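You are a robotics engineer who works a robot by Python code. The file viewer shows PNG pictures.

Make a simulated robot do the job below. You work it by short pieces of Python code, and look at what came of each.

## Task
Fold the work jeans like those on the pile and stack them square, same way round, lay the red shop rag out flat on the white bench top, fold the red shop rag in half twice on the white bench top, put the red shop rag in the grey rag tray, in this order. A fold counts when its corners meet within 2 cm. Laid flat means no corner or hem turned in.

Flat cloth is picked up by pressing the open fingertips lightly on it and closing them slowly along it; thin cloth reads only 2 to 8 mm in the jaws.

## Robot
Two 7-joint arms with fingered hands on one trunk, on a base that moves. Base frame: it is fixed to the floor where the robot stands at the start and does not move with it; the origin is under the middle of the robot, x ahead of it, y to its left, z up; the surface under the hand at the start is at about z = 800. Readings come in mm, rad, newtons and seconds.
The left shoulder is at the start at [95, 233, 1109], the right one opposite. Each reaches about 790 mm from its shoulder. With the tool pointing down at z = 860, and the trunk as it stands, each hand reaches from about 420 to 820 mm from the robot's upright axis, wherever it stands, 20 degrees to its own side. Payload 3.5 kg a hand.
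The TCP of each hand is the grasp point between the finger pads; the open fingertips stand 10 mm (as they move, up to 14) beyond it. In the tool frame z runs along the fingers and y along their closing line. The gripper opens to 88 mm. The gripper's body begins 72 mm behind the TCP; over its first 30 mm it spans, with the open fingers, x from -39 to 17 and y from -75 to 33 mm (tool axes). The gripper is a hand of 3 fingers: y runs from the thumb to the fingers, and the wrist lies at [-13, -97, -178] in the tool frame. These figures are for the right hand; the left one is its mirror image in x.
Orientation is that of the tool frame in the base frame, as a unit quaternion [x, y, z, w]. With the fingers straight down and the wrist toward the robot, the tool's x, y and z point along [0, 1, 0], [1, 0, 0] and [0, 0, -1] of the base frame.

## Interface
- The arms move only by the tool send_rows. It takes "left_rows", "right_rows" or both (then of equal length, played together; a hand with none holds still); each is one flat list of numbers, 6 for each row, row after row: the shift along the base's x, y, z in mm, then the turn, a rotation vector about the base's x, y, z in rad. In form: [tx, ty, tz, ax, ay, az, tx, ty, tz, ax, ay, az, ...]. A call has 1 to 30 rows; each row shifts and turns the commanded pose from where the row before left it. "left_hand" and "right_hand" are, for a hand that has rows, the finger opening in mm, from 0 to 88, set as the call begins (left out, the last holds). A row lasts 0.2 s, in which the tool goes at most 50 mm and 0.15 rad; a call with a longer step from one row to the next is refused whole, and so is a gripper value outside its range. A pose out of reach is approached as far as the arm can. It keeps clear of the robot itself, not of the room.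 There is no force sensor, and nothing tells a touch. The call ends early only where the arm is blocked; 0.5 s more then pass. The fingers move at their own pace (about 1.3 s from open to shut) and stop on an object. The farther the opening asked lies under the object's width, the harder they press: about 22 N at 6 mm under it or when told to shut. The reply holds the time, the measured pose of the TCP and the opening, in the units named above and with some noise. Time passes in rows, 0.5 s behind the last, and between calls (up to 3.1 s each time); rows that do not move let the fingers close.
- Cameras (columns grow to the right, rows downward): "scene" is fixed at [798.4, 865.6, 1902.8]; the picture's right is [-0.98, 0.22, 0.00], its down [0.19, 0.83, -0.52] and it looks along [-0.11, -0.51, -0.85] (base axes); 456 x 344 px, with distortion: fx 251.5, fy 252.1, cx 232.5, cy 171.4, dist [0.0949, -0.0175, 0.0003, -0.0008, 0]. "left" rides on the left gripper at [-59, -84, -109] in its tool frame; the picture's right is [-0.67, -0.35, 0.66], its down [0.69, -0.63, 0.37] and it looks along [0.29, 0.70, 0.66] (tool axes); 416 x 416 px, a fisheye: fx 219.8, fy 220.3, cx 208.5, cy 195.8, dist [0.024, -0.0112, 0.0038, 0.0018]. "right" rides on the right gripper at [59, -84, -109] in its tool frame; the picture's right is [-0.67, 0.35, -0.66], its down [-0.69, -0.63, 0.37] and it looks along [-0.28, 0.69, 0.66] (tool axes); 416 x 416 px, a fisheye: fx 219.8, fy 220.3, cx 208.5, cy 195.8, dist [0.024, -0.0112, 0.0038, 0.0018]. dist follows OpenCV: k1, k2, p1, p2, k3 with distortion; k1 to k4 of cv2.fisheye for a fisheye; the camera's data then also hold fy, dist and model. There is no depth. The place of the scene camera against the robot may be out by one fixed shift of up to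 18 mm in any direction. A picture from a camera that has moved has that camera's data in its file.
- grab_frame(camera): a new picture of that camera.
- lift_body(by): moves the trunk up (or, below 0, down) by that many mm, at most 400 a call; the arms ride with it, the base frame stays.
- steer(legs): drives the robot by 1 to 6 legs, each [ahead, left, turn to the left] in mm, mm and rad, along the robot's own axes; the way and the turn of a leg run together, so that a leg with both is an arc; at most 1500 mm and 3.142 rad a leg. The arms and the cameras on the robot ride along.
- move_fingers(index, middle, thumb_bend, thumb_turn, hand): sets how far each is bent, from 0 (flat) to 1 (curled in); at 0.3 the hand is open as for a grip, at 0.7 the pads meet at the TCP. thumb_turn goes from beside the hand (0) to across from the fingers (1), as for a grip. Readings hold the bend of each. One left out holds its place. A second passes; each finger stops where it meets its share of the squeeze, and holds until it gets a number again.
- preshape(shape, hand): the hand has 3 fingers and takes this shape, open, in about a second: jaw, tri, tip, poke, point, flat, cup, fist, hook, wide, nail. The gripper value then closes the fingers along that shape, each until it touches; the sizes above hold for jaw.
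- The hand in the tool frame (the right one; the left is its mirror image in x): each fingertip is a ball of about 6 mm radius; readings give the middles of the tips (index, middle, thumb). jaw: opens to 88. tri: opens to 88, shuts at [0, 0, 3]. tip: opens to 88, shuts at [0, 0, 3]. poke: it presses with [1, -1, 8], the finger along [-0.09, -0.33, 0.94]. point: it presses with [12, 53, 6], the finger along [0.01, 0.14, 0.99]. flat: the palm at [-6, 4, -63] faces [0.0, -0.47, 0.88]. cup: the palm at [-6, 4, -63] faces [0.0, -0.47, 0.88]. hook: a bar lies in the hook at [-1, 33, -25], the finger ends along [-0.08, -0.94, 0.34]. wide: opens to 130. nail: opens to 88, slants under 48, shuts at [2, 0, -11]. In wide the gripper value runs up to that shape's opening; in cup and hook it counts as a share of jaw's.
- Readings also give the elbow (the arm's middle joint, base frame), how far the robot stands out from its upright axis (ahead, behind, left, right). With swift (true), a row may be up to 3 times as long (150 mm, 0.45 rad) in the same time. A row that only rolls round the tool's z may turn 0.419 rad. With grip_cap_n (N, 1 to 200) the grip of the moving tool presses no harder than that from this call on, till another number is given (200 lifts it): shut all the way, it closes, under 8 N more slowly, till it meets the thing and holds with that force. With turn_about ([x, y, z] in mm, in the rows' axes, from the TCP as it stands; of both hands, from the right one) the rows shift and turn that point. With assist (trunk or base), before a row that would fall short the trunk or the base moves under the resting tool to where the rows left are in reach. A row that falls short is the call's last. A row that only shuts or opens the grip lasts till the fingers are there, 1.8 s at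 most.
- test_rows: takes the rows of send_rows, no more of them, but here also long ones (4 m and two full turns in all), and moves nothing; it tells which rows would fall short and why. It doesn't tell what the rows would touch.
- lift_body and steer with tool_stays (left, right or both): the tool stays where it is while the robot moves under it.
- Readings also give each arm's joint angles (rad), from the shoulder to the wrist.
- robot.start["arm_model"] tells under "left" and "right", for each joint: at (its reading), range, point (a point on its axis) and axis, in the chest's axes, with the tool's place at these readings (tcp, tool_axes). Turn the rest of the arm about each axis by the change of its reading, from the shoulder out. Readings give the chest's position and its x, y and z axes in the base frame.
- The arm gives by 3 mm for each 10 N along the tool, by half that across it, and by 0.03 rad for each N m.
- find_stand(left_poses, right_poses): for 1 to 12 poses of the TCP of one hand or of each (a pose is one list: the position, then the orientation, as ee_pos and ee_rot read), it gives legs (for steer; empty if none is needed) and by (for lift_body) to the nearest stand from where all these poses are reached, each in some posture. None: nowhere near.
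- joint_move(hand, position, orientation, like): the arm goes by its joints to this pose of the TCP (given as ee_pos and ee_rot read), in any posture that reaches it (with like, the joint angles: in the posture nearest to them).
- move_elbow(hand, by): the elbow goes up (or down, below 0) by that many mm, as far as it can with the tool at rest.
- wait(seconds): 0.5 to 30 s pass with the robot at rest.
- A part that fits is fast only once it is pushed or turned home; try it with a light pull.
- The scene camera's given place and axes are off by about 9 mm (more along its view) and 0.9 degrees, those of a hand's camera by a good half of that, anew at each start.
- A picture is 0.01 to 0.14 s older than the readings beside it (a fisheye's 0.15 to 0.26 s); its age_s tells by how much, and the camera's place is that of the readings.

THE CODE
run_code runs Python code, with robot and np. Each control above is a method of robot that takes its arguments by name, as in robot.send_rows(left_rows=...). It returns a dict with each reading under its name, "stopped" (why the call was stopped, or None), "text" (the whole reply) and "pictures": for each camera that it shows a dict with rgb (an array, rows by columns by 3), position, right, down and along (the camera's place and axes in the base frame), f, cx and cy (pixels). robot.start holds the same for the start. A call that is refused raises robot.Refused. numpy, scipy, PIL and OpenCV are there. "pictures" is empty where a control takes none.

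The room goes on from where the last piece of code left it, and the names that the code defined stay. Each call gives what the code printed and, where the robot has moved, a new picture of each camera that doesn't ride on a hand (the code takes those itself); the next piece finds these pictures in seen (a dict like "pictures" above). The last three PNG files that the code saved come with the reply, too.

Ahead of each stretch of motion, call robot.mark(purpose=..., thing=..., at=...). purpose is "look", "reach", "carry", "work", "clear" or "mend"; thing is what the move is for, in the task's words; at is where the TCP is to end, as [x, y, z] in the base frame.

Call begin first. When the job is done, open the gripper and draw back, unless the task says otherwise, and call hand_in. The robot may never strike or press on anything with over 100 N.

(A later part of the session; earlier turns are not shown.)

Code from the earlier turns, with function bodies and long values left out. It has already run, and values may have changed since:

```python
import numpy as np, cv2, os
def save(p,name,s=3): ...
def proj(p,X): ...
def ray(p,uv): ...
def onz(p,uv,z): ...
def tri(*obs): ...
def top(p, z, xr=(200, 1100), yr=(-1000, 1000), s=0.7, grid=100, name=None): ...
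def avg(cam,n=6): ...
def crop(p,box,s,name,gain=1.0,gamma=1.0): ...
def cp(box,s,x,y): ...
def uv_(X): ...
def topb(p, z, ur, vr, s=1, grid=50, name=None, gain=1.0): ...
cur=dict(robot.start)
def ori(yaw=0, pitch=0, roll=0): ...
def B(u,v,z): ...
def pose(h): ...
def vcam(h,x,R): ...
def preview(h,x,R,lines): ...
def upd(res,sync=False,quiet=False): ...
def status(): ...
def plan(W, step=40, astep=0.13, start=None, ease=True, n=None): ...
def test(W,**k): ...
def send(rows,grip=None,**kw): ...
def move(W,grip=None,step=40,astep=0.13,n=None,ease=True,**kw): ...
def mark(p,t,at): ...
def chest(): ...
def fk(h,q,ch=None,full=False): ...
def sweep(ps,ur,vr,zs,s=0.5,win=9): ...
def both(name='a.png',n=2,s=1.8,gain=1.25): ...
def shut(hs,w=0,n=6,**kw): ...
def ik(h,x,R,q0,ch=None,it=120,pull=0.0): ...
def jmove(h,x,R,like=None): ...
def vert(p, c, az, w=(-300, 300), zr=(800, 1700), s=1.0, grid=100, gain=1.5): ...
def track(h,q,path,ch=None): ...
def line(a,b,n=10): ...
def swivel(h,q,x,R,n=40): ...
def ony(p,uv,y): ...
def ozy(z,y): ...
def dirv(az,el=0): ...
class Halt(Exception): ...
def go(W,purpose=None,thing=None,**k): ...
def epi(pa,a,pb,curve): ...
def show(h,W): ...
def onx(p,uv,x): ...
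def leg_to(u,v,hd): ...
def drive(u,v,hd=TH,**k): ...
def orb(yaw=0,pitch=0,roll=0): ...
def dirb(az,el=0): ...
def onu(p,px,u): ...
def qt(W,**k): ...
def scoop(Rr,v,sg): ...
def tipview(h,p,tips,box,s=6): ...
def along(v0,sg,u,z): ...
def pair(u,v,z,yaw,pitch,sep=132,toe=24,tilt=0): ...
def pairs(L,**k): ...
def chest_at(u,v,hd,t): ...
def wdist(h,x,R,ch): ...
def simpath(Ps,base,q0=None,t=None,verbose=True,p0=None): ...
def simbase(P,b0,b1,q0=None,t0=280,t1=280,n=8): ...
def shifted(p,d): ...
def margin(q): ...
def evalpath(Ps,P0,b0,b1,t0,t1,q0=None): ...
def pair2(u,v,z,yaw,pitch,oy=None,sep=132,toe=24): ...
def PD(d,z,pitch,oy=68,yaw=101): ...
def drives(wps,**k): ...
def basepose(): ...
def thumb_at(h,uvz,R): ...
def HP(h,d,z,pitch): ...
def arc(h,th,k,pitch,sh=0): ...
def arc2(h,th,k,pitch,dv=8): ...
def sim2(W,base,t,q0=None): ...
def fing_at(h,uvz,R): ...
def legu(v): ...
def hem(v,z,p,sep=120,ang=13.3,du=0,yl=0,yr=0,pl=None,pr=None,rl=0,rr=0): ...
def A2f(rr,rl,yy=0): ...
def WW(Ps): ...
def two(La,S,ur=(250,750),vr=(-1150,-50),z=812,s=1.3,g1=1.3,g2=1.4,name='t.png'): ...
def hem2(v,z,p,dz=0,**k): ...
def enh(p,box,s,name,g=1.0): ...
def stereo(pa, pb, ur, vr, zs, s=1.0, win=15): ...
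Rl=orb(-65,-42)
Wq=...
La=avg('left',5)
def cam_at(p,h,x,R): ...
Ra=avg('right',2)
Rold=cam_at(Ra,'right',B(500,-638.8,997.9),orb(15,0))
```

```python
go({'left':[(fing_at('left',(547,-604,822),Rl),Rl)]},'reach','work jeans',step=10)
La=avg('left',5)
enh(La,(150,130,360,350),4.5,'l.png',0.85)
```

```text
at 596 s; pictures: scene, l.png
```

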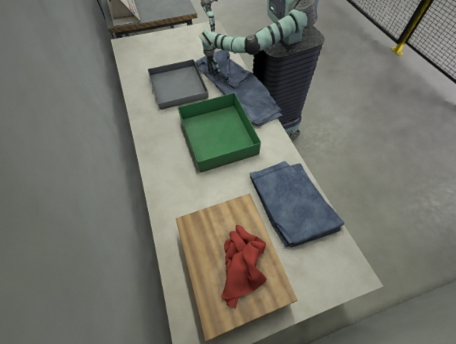

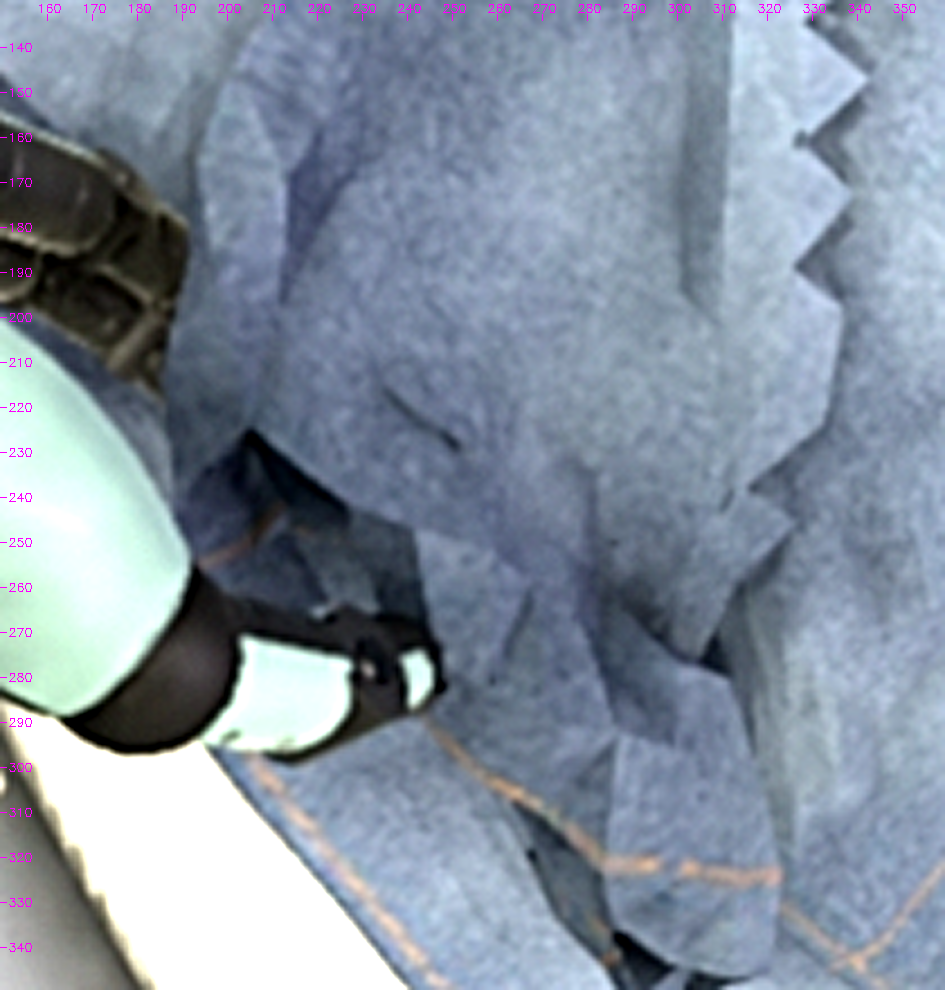

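```python
d=B(0.42,-0.9,0)-B(0,0,0)
send({'left':np.array([np.r_[d*2,0,0,0]]*4+[np.zeros(6)]*4)},grip={'left':0},grip_cap_n=10)
for yaw,p in[(10,15),(25,15),(-10,20),(14,30)]:
    Wq={'left':[(B(510,-590,905),orb(-58,-25)),(B(445,-575,925),orb((yaw-58)/2,-5)),(B(380,-540,880),orb(yaw,p))]}
    print(yaw,p,qt(Wq,step=22))
La=avg('left',3)
enh(La,(150,130,360,350),4.5,'l.png',0.85)
```

```text
10 15 every row is in reach
25 15 every row is in reach
-10 20 every row is in reach
14 30 every row is in reach
at 599 s; pictures: scene, l.png
```

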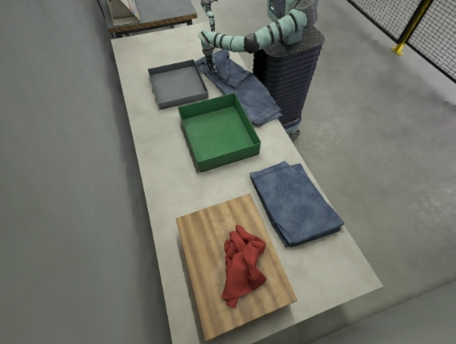

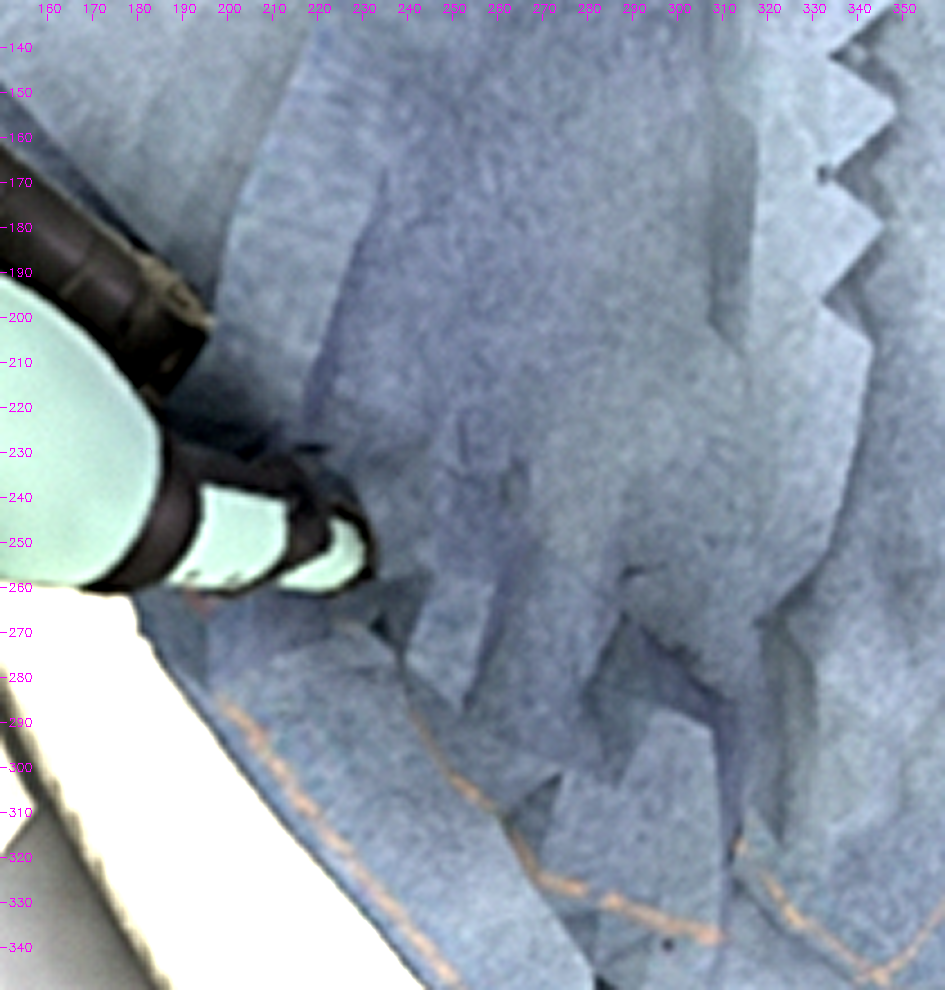

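```python
Wq={'left':[(B(510,-592,900),orb(-58,-25)),(B(445,-578,920),orb(-25,-5)),(B(382,-548,880),orb(10,15))]}
go(Wq,'work','work jeans',step=22,grip_cap_n=10)
status()
La,Ra=both('h.png',4);S=avg('scene',5);crop(S,(170,30,290,120),8,'s.png',1.3)
enh(Ra,(90,70,240,250),6,'r.png',0.85)
```

```text
left [ 453.3 -489.7  881.1] bench [ 383.6 -546.   881.1] w 0.2 err [1.3 2.2 1.1] 0.001 elbow [311.7, -233.7, 985.8] q [ 0.86  0.66 -1.32  2.46  1.07 -2.68  2.76]
right [ 578.4 -789.1  949.6] bench [ 467.5 -859.5  949.6] w 44.0 err [-2.6  0.2 -0.4] 0.003 elbow [402.1, -1119.1, 1156.4] q [ 0.87  1.46 -0.88  1.96  2.48 -0.98 -0.8 ]
t 602.0 base [120.2, -648.0, 0.194] trunk [-239.0, 216.0] chest [130.2, -648.9, 1162.6]
at 602 s; pictures: scene, h.png, s.png, r.png
```

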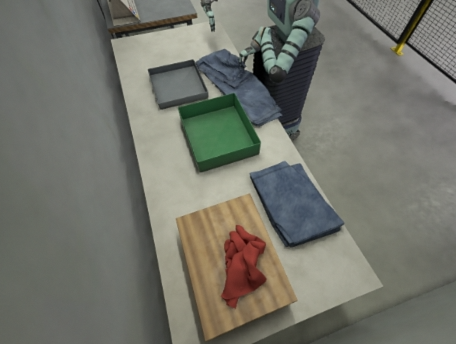

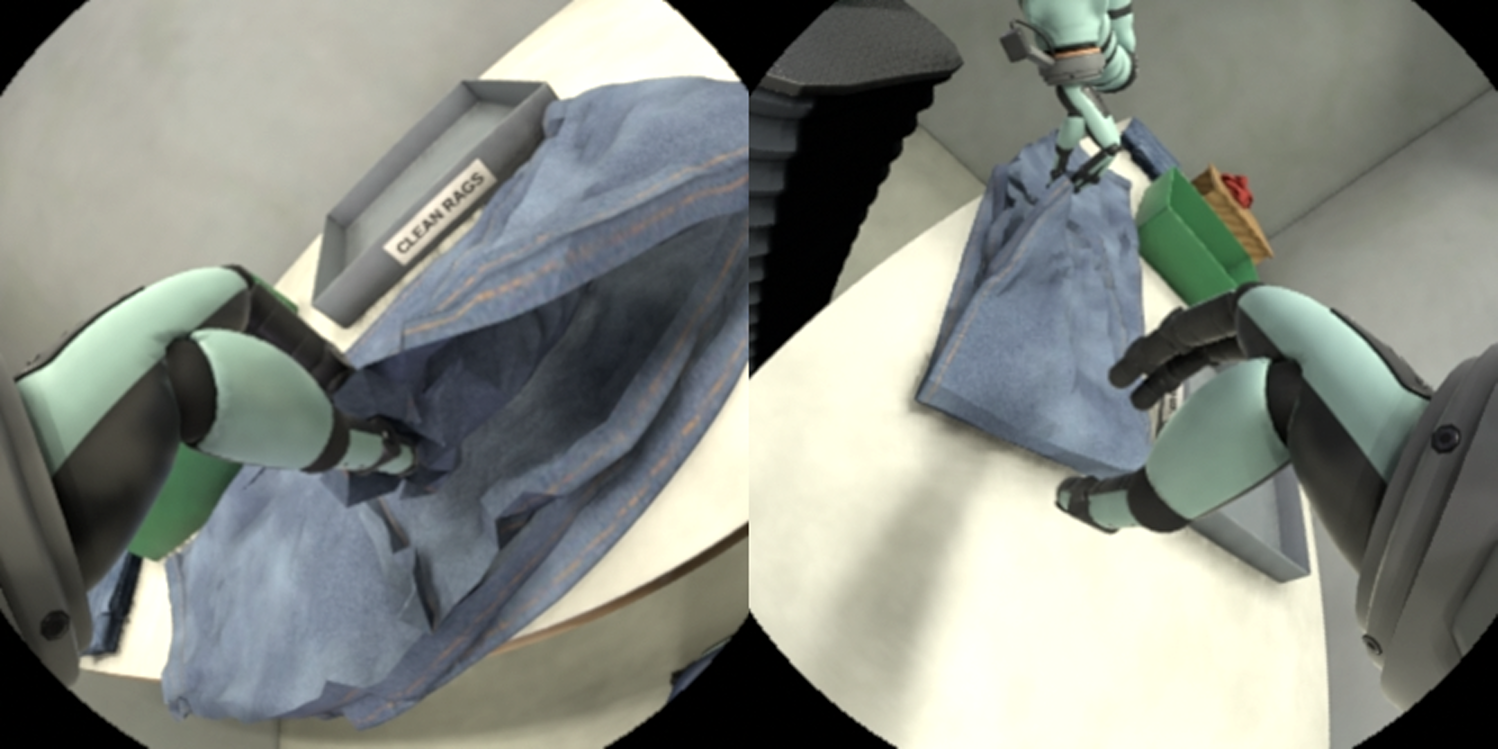

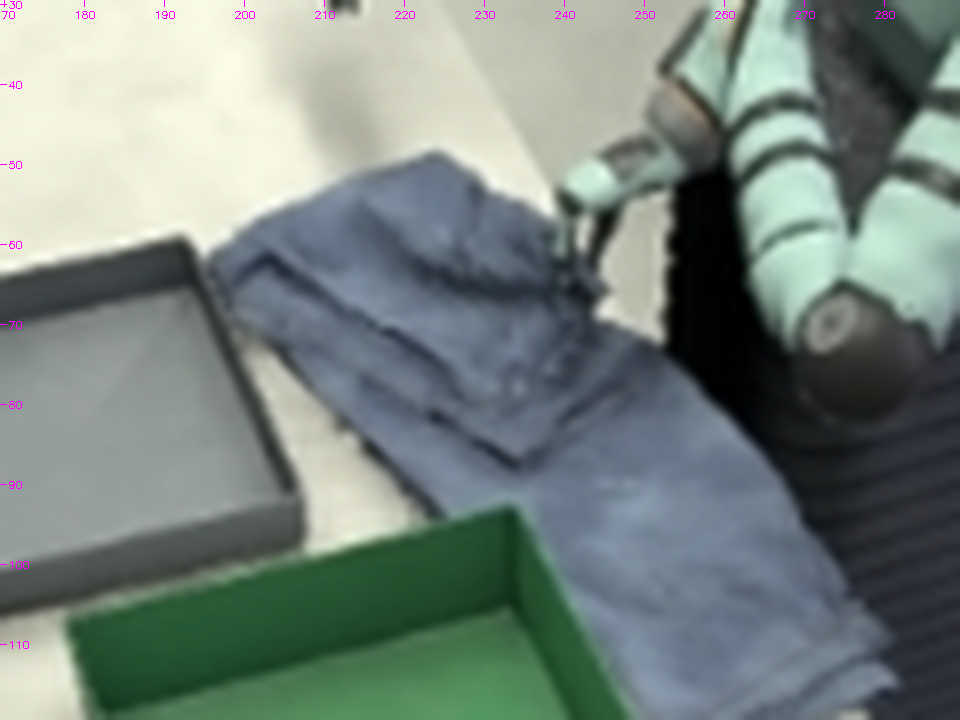

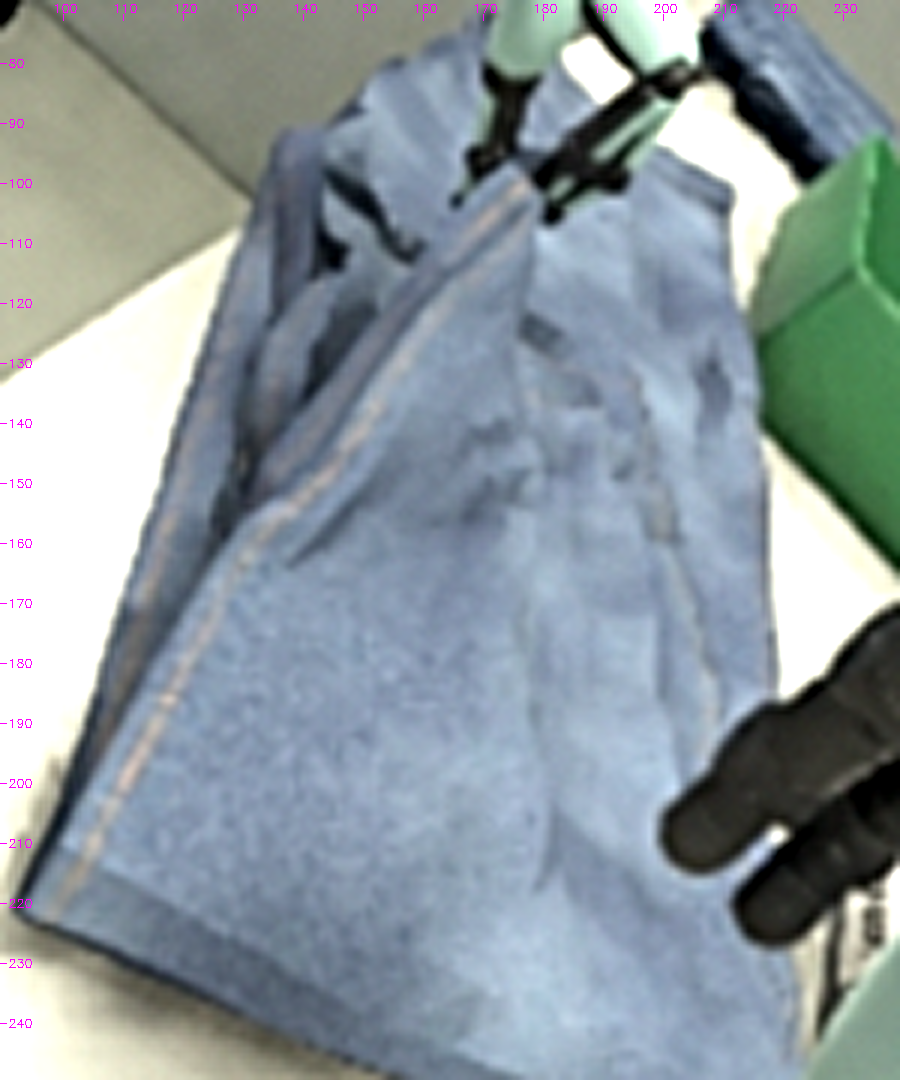

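```python
Wq={'left':[(B(360,-520,846),orb(8,28))],'right':[(B(500,-600,985),orb(85,-8))]}
print(qt(Wq,step=25))
go(Wq,'work','work jeans',step=30,grip_cap_n=10)
status()
La,Ra=both('h.png',4);S=avg('scene',5);crop(S,(170,30,290,120),8,'s.png',1.3)
topb(Ra,820,(280,680),(-880,-380),2.4,50,'t.png',1.5);
```

```text
every row is in reach
left [ 428.2 -464.3  846.1] bench [ 362.1 -517.5  846.1] w 0.2 err [1.8 2.8 0.1] 0.003 elbow [256.1, -211.9, 963.0] q [ 0.69  0.74 -1.54  2.44  0.36 -2.44  2.58]
right [ 575.7 -524.4  983.5] bench [ 500.2 -596.8  983.5] w 44.0 err [-0.2  3.2 -1.5] 0.005 elbow [537.3, -879.9, 1182.8] q [ 1.61  0.66 -1.28  1.62  2.   -1.23  0.18]
t 605.4 base [120.2, -648.0, 0.194] trunk [-239.0, 216.0] chest [131.6, -648.4, 1163.1]
at 606 s; pictures: scene, h.png, s.png, t.png
```

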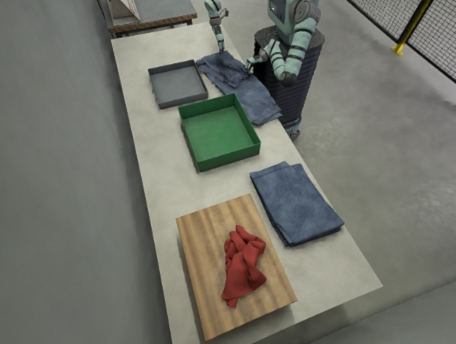

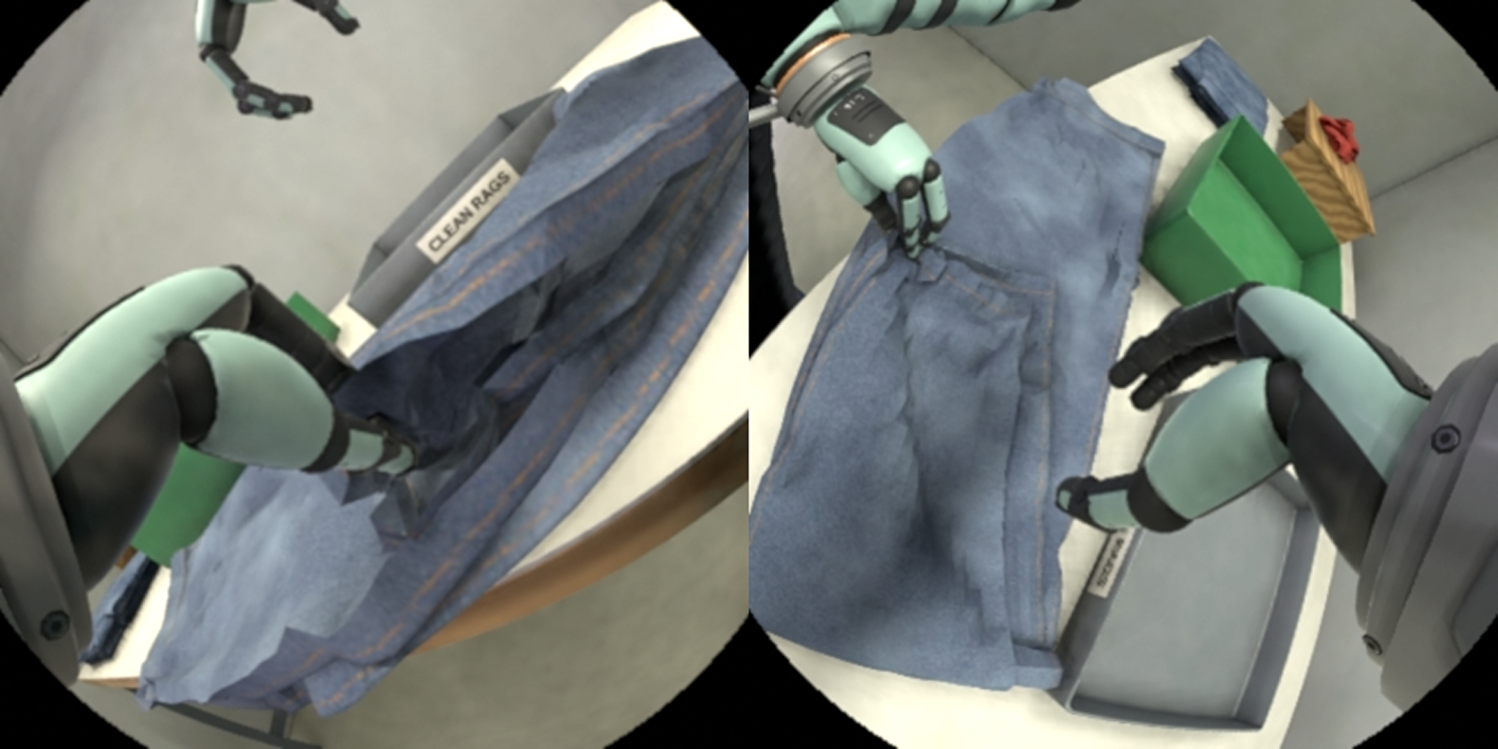

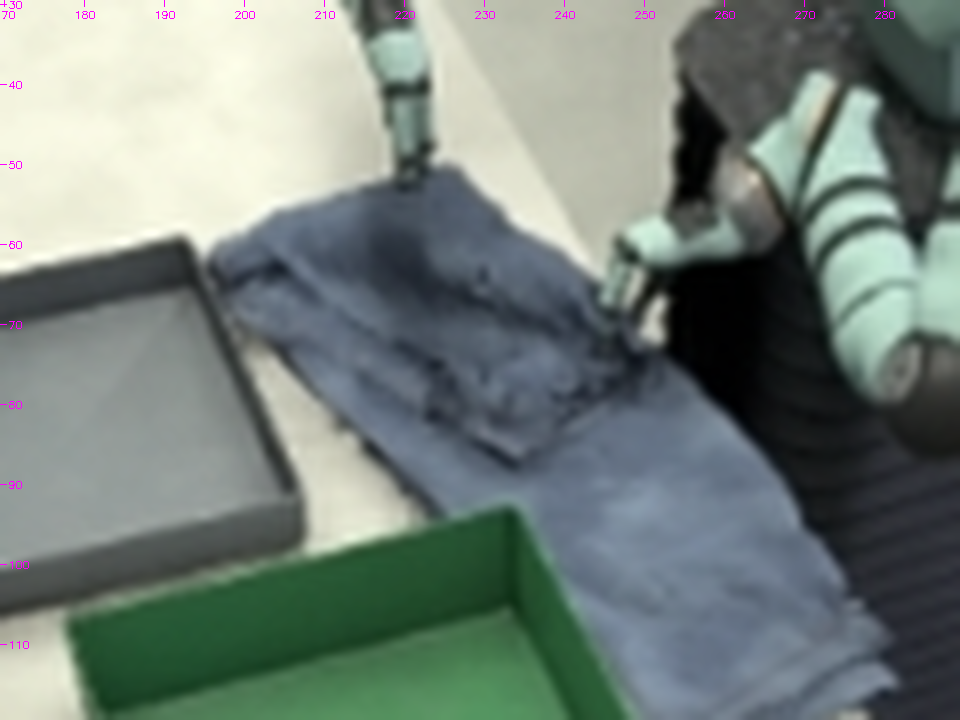

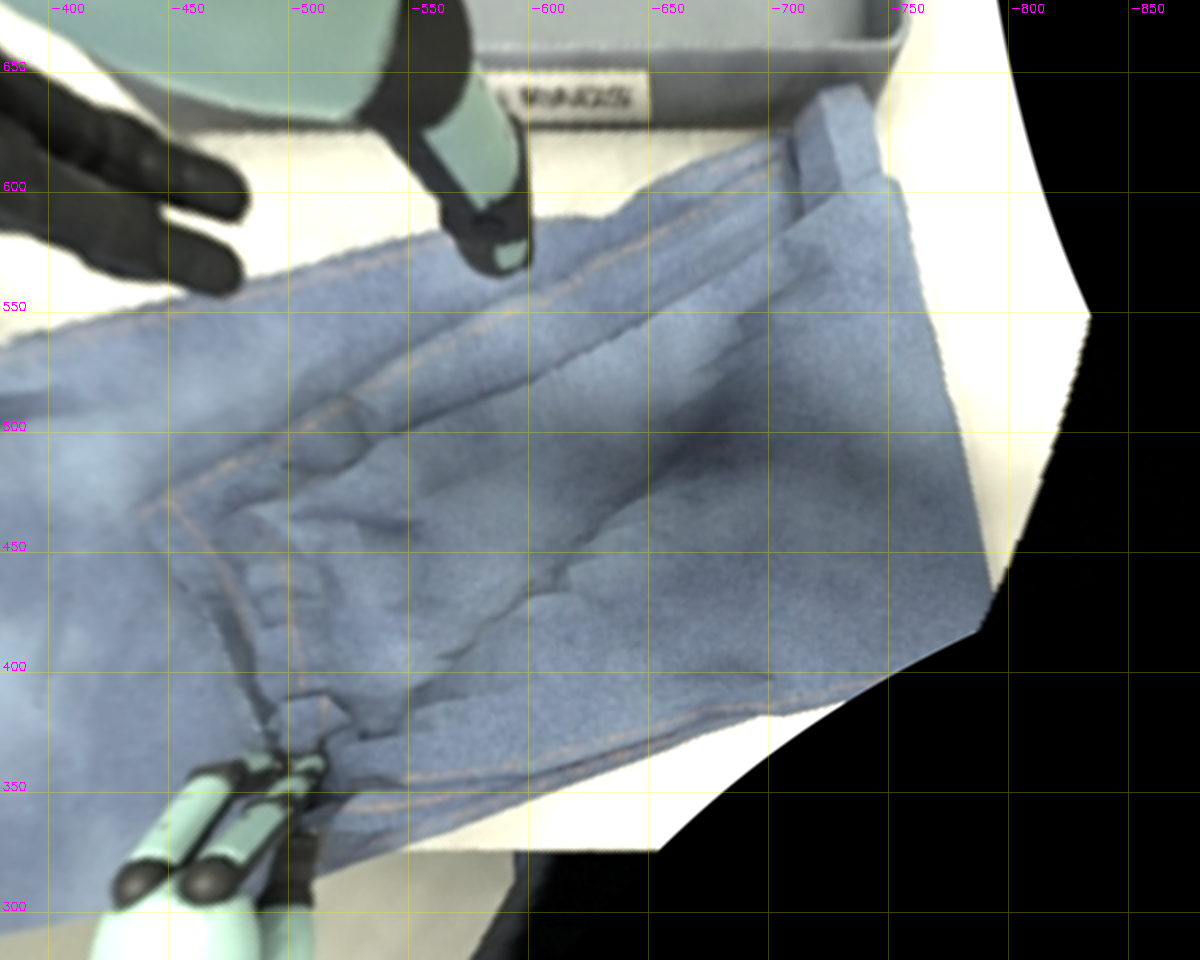

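```python
Ra=avg('right',12);La=avg('left',8)
enh(Ra,(60,110,200,260),7,'r.png',0.85)
enh(La,(160,130,416,350),4,'l.png',0.85)
S=avg('scene',12);enh(S,(205,55,265,95),16,'s.png',0.85)
```

```text
at 606 s; pictures: r.png, l.png, s.png
```

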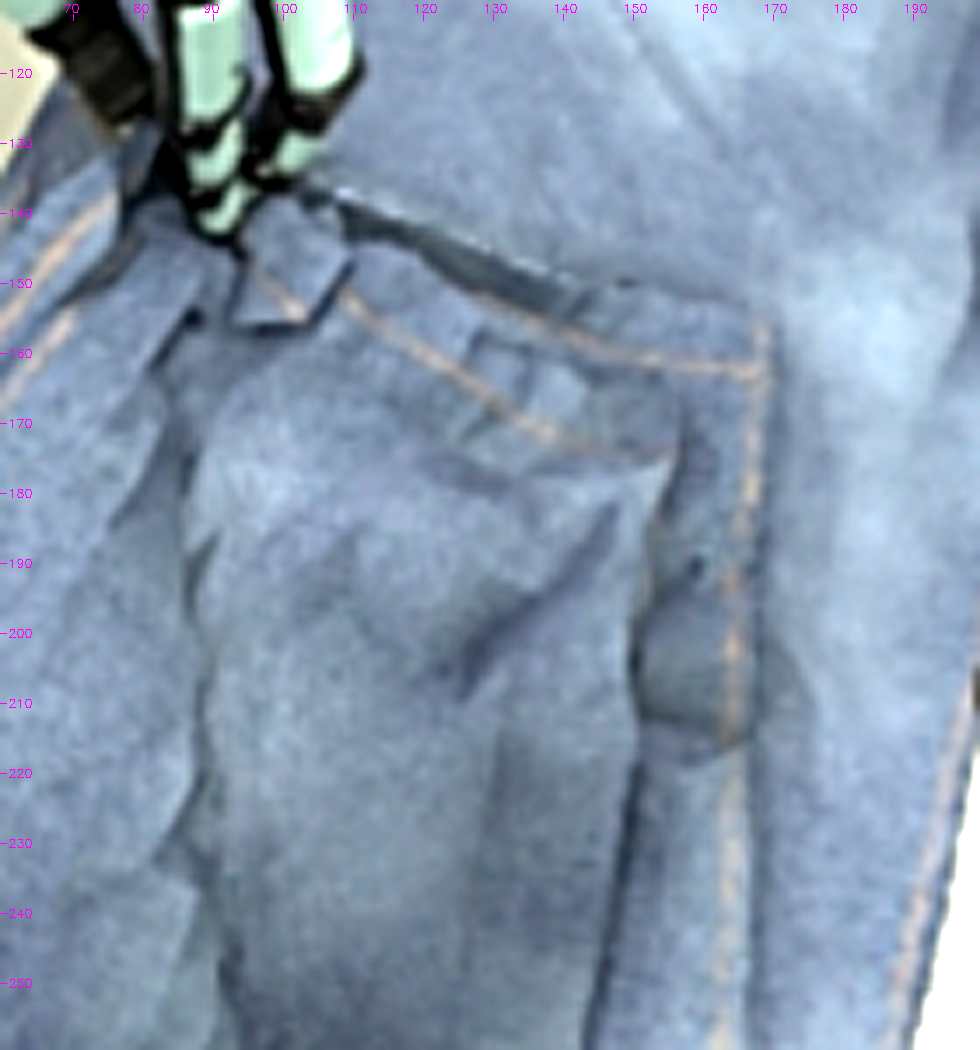

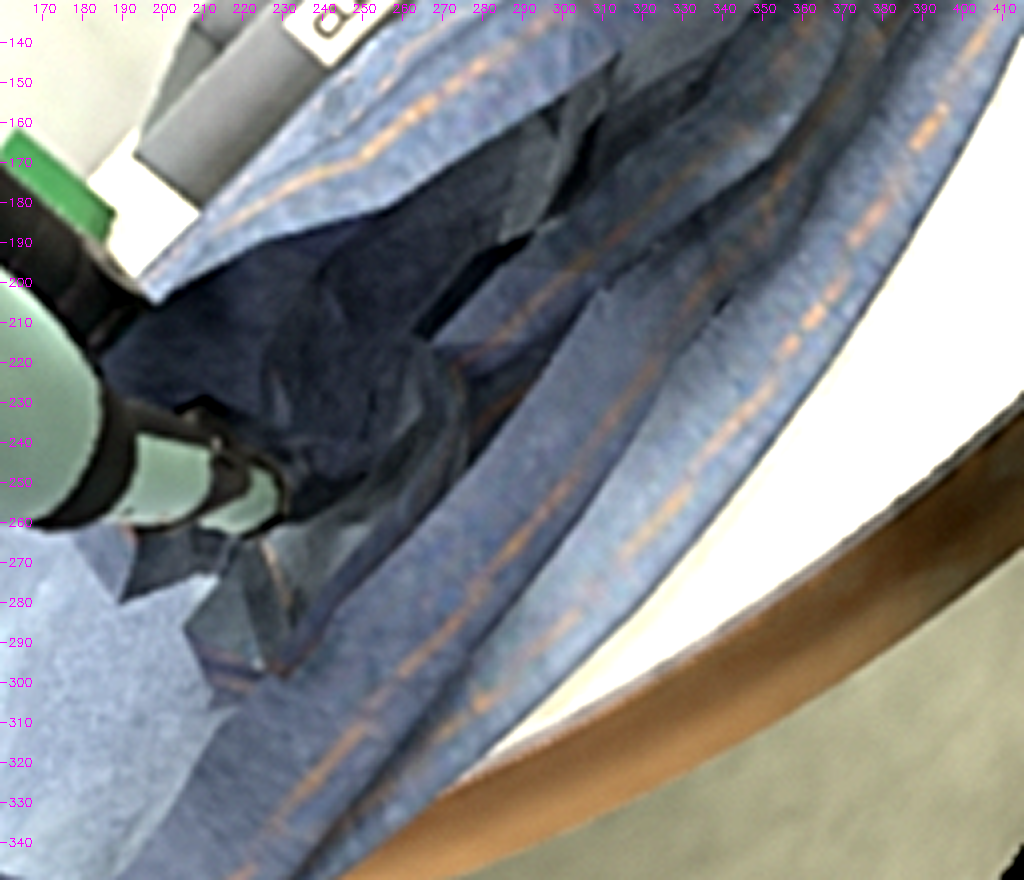

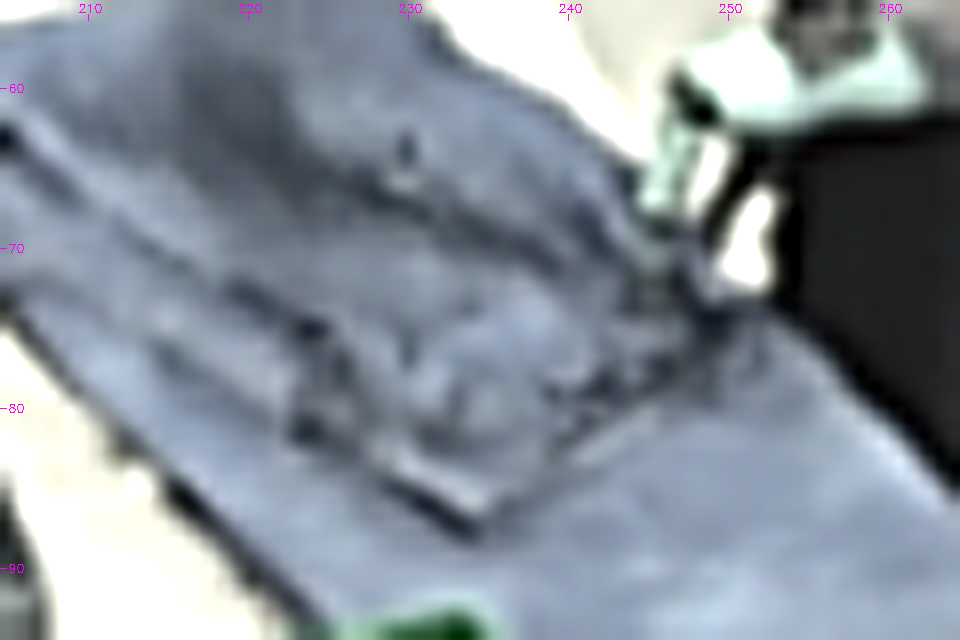

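```python
Rl=orb(8,32)
go({'left':[(B(354,-511,840),Rl)]},'work','work jeans',step=8,grip_cap_n=10)
Wq={'left':[(B(352,-511,845),Rl),(B(335,-512,858),orb(6,30)),(B(318,-505,895),orb(0,22))]}
print(qt(Wq,step=9))
go(Wq,'clear','work jeans',grip={'left':30},step=9)
La,Ra=both('h.png',5)
topb(Ra,820,(280,680),(-880,-380),2.4,50,'t.png',1.5)
enh(Ra,(50,100,200,260),6.5,'r.png',0.85)
```

```text
left hand would fall short: row 4, 5, 6, 7, 8, 9 (row 4: joint 4 at its end (1 is at the shoulder); short by 5.0 mm and 0.017 rad; the last pose is in reach with the trun
left hand would fall short: row 4, 5, 6, 7, 8, 9 (row 4: joint 4 at its end (1 is at the shoulder); short by 5.0 mm and 0.017 rad; the last pose is in reach with the trunk moved by 50.0 mm; with assist the robot looks for a place from which the rows are in reach)
left fingertips at the last pose, as now bent (base frame): [[388.0, -458.0, 893.0], [387.0, -447.0, 891.0], [377.0, -455.0, 887.0]]
Traceback (most recent call last):
  File "code214", line 5, in <module>
    go(Wq,'clear','work jeans',grip={'left':30},step=9)
    ~~^^^^^^^^^^^^^^^^^^^^^^^^^^^^^^^^^^^^^^^^^^^^^^^^^
  File "code48", line 8, in go
    if 'every row is in reach' not in t: print(t); raise Halt('not in reach')
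                                                   ^^^^^^^^^^^^^^^^^^^^^^^^^^
Halt: not in reach
at 606 s; pictures: scene
```

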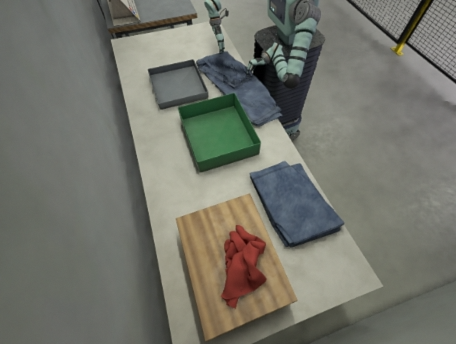

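```python
for W_ in ({'left':[(B(352,-511,845),orb(8,28)),(B(337,-512,858),orb(4,16)),(B(322,-505,893),orb(-5,0))]},):
    print(qt(W_,step=9,astep=0.08))
go(W_,'clear','work jeans',grip={'left':30},step=9,astep=0.08)
status()
La,Ra=both('h.png',5)
topb(Ra,820,(280,680),(-880,-380),2.4,50,'t.png',1.5)
enh(Ra,(50,100,200,260),6.5,'r.png',0.85)
```

```text
left hand would fall short: row 4, 5, 6, 7, 8, 9 (row 4: joint 4 at its end (1 is at the shoulder); short by 6.0 mm and 0.07 rad; the last pose is in reach with the trunk
left hand would fall short: row 4, 5, 6, 7, 8, 9 (row 4: joint 4 at its end (1 is at the shoulder); short by 6.0 mm and 0.07 rad; the last pose is in reach with the trunk moved by 50.0 mm; with assist the robot looks for a place from which the rows are in reach)
left fingertips at the last pose, as now bent (base frame): [[391.0, -458.0, 890.0], [390.0, -447.0, 888.0], [379.0, -453.0, 889.0]]
Traceback (most recent call last):
  File "code215", line 3, in <module>
    go(W_,'clear','work jeans',grip={'left':30},step=9,astep=0.08)
    ~~^^^^^^^^^^^^^^^^^^^^^^^^^^^^^^^^^^^^^^^^^^^^^^^^^^^^^^^^^^^^
  File "code48", line 8, in go
    if 'every row is in reach' not in t: print(t); raise Halt('not in reach')
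                                                   ^^^^^^^^^^^^^^^^^^^^^^^^^^
Halt: not in reach
at 606 s; pictures: scene
```

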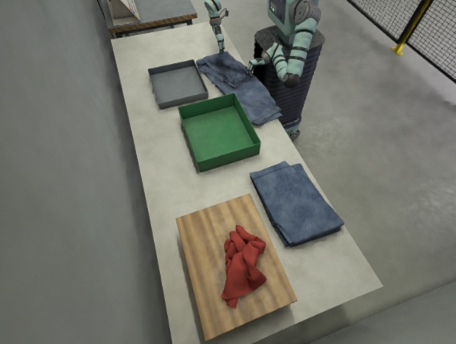

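```python
status()
for y1,p1,y2,p2,e in[(16,32,24,30,(335,-525,880)),(20,30,30,25,(335,-530,885)),(14,34,20,36,(335,-530,885)),(20,20,30,5,(330,-540,890))]:
    W_={'left':[(B(352,-511,844),orb(10,32)),(B(338,-515,855),orb(y1,p1)),(B(*e),orb(y2,p2))]}
    print(y1,p1,y2,p2,qt(W_,step=9,astep=0.08))
```

```text
left [ 418.6 -457.1  839.3] bench [ 353.6 -509.1  839.3] w 0.2 err [-0.7  1.9 -0.7] 0.003 elbow [240.8, -206.2, 961.5] q [ 0.64  0.77 -1.59  2.42  0.17 -2.38  2.56]
right [ 575.6 -524.2  983.7] bench [ 500.2 -596.6  983.7] w 44.0 err [-0.3  3.4 -1.3] 0.005 elbow [537.3, -879.9, 1182.8] q [ 1.61  0.66 -1.28  1.62  2.01 -1.23  0.18]
t 606.4 base [120.2, -648.0, 0.194] trunk [-239.0, 216.0] chest [132.2, -648.0, 1163.6]
16 32 24 30 every row is in reach
20 30 30 25 every row is in reach
14 34 20 36 every row is in reach
20 20 30 5 every row is in reach
at 606 s; pictures: scene
```

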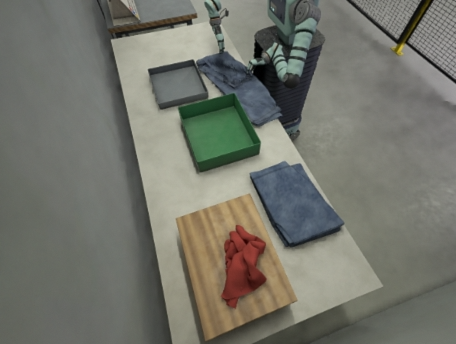

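```python
W_={'left':[(B(352,-511,844),orb(10,32)),(B(334,-515,852),orb(16,31)),(B(328,-530,885),orb(24,28))]}
go(W_,'clear','work jeans',grip={'left':30},step=9,astep=0.08)
La,Ra=both('h.png',5)
topb(Ra,820,(280,680),(-880,-380),2.4,50,'t.png',1.5)
enh(Ra,(50,100,200,260),6.5,'r.png',0.85)
```

```text
at 608 s; pictures: scene, h.png, t.png, r.png
```

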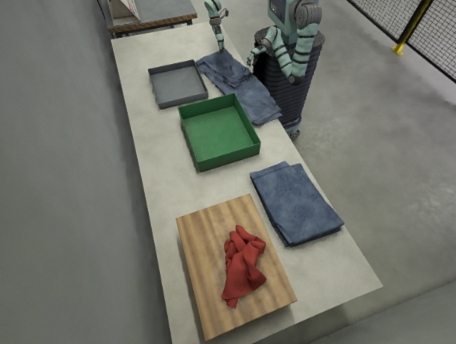

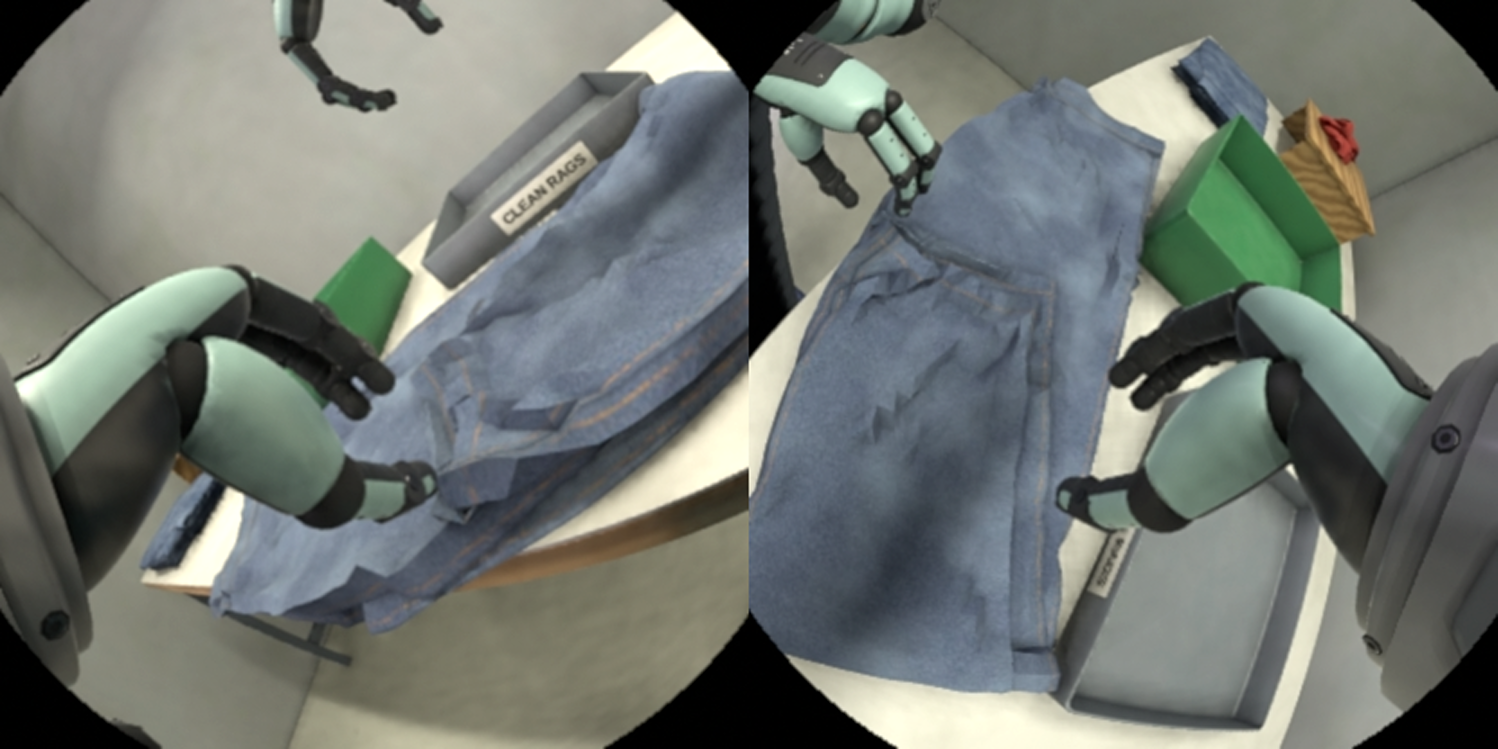

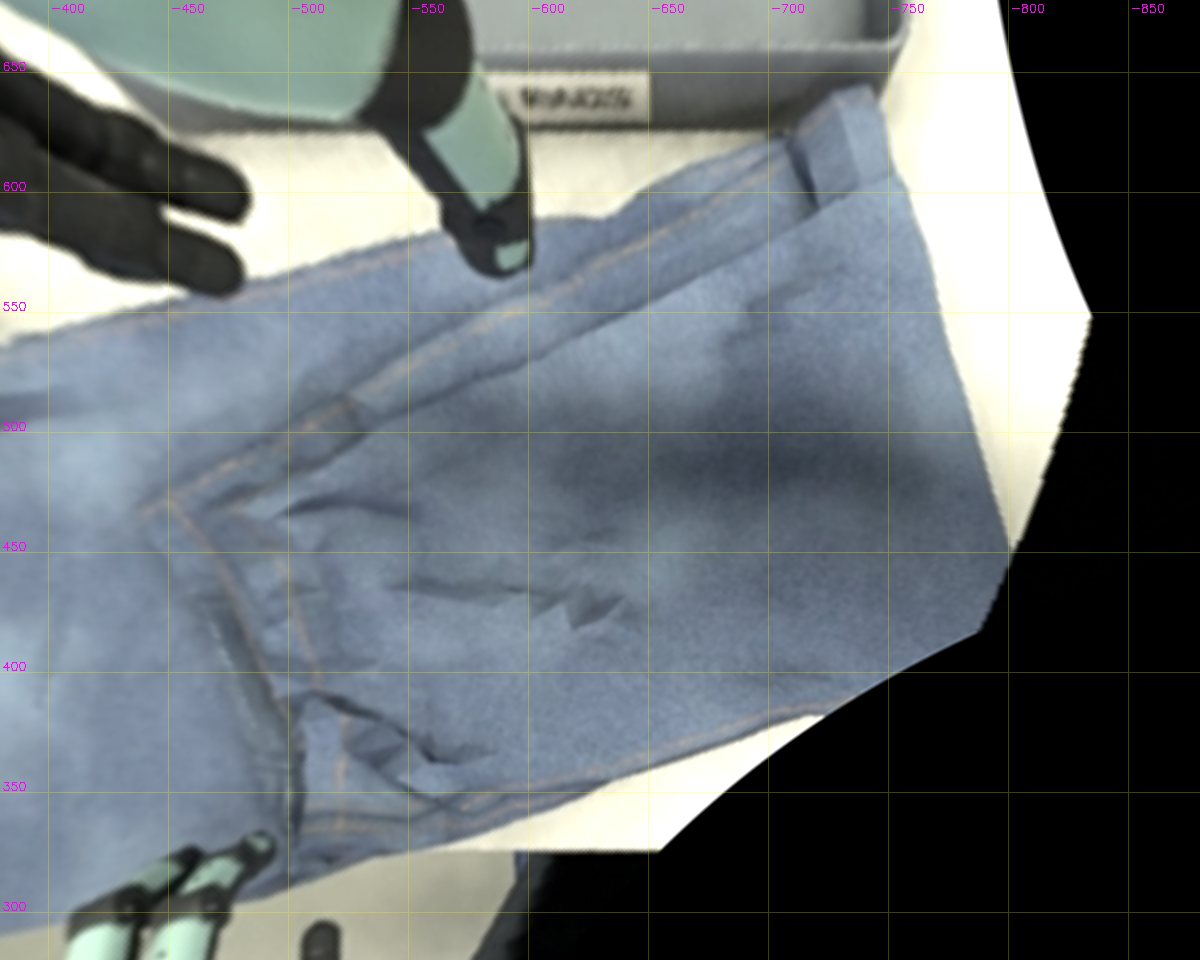

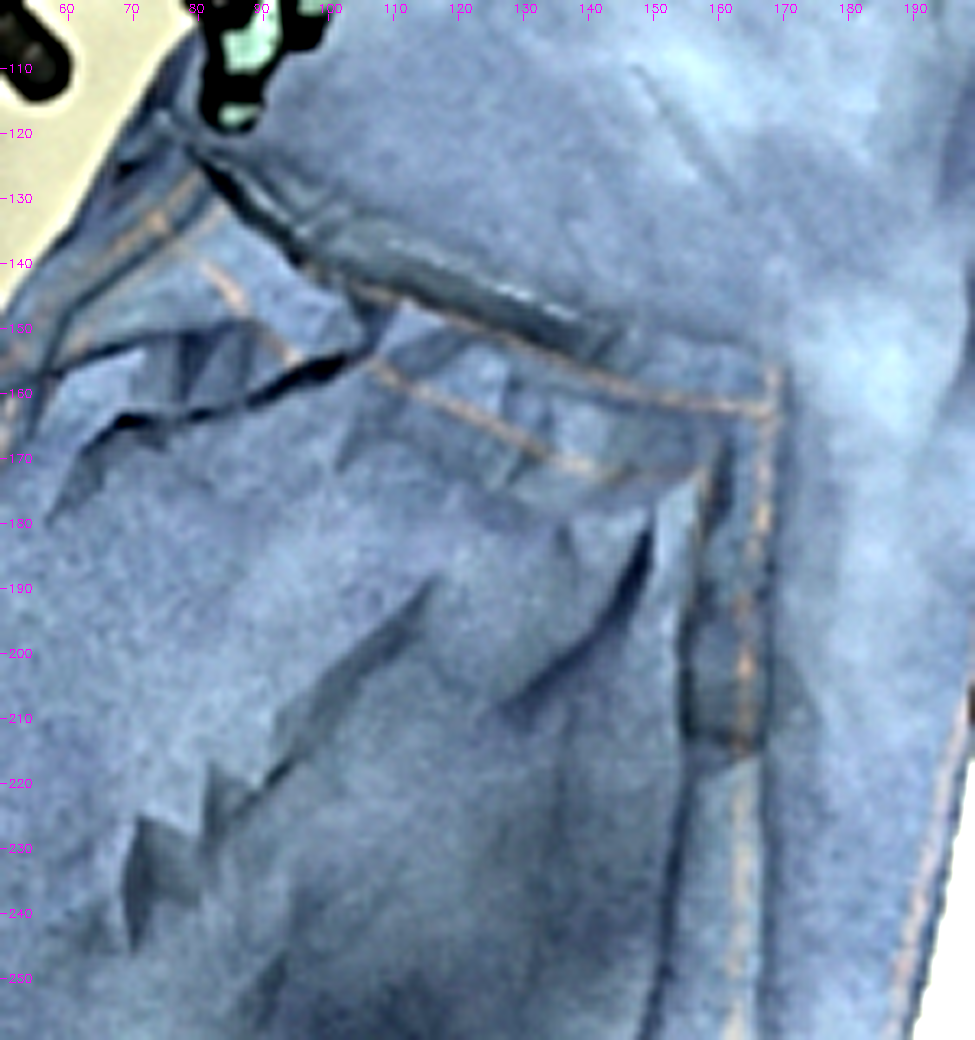

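```python
Rr=orb(100,0)
Wq={'right':[(B(495,-690,900),orb(96,-3)),(B(495,-712,845),Rr),(B(495,-712,826),Rr)],'left':[(B(335,-520,930),orb(15,15)),(B(380,-450,990),orb(-20,0)),(B(400,-380,1030),orb(-55,-5))]}
print(qt(Wq,step=25))
go(Wq,'reach','work jeans',grip={'right':70,'left':56},step=25)
print(uv_(pose('right')[0]),cur['right_fingertips'],cur['right_bend'])
for z in(822,819):
    move({'right':[(B(495,-712,z),Rr)]},step=5);print(z,uv_(pose('right')[0]),cur['right_fingertips'],cur['right_bend'])
La,Ra=both('h.png',3)
```

```text
left hand would fall short: row 3, 4, 5, 6, 7, 8, 9, 10, 11, 12, 13, 14, 15, 16 (row 3: joint 4 at its end (1 is at the shoulder); short by 8.0 mm and 0.052 rad; another 
left hand would fall short: row 3, 4, 5, 6, 7, 8, 9, 10, 11, 12, 13, 14, 15, 16 (row 3: joint 4 at its end (1 is at the shoulder); short by 8.0 mm and 0.052 rad; another posture of the arm reaches the last pose; with assist the robot looks for a place from which the rows are in reach)
left fingertips at the last pose, as now bent (base frame): [[459.0, -340.0, 1025.0], [470.0, -330.0, 1025.0], [434.0, -306.0, 1029.0]]
right fingertips at the last pose, as now bent (base frame): [[571.0, -613.0, 821.0], [585.0, -609.0, 822.0], [593.0, -666.0, 823.0]]
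Traceback (most recent call last):
  File "code218", line 4, in <module>
    go(Wq,'reach','work jeans',grip={'right':70,'left':56},step=25)
    ~~^^^^^^^^^^^^^^^^^^^^^^^^^^^^^^^^^^^^^^^^^^^^^^^^^^^^^^^^^^^^^
  File "code48", line 8, in go
    if 'every row is in reach' not in t: print(t); raise Halt('not in reach')
                                                   ^^^^^^^^^^^^^^^^^^^^^^^^^^
Halt: not in reach
at 608 s; pictures: scene
```

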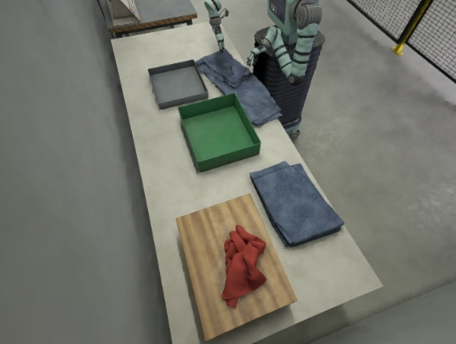

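```python
Wq={'right':[(B(495,-690,900),orb(96,-3)),(B(495,-712,845),Rr),(B(495,-712,826),Rr)],'left':[(B(410,-490,915),orb(5,8)),(B(450,-380,965),orb(-30,-5)),(B(420,-280,1000),orb(-62,-5))]}
print(qt(Wq,step=30))
go(Wq,'reach','work jeans',grip={'right':70,'left':56},step=30)
print(uv_(pose('right')[0]),cur['right_fingertips'],cur['right_bend'])
for z in(822,819):
    move({'right':[(B(495,-712,z),Rr)]},step=5);print(z,uv_(pose('right')[0]),cur['right_fingertips'],cur['right_bend'])
La,Ra=both('h.png',3)
```

```text
every row is in reach
[ 493.9 -709.   826. ] [[5.3, 33.7, 4.8], [-9.6, 37.0, 3.1], [0.6, -31.2, 3.1]] [0.43, 0.42, 0.39, 0.99]
822 [ 493. -708.  822.] [[5.4, 33.4, 3.4], [-9.0, 35.0, 3.4], [-0.8, -34.6, 2.4]] [0.44, 0.43, 0.43, 0.99]
819 [ 492.9 -708.   820.2] [[5.4, 33.4, 3.4], [-9.0, 35.0, 3.4], [-0.8, -34.6, 2.4]] [0.44, 0.44, 0.43, 0.99]
at 613 s; pictures: scene, h.png
```

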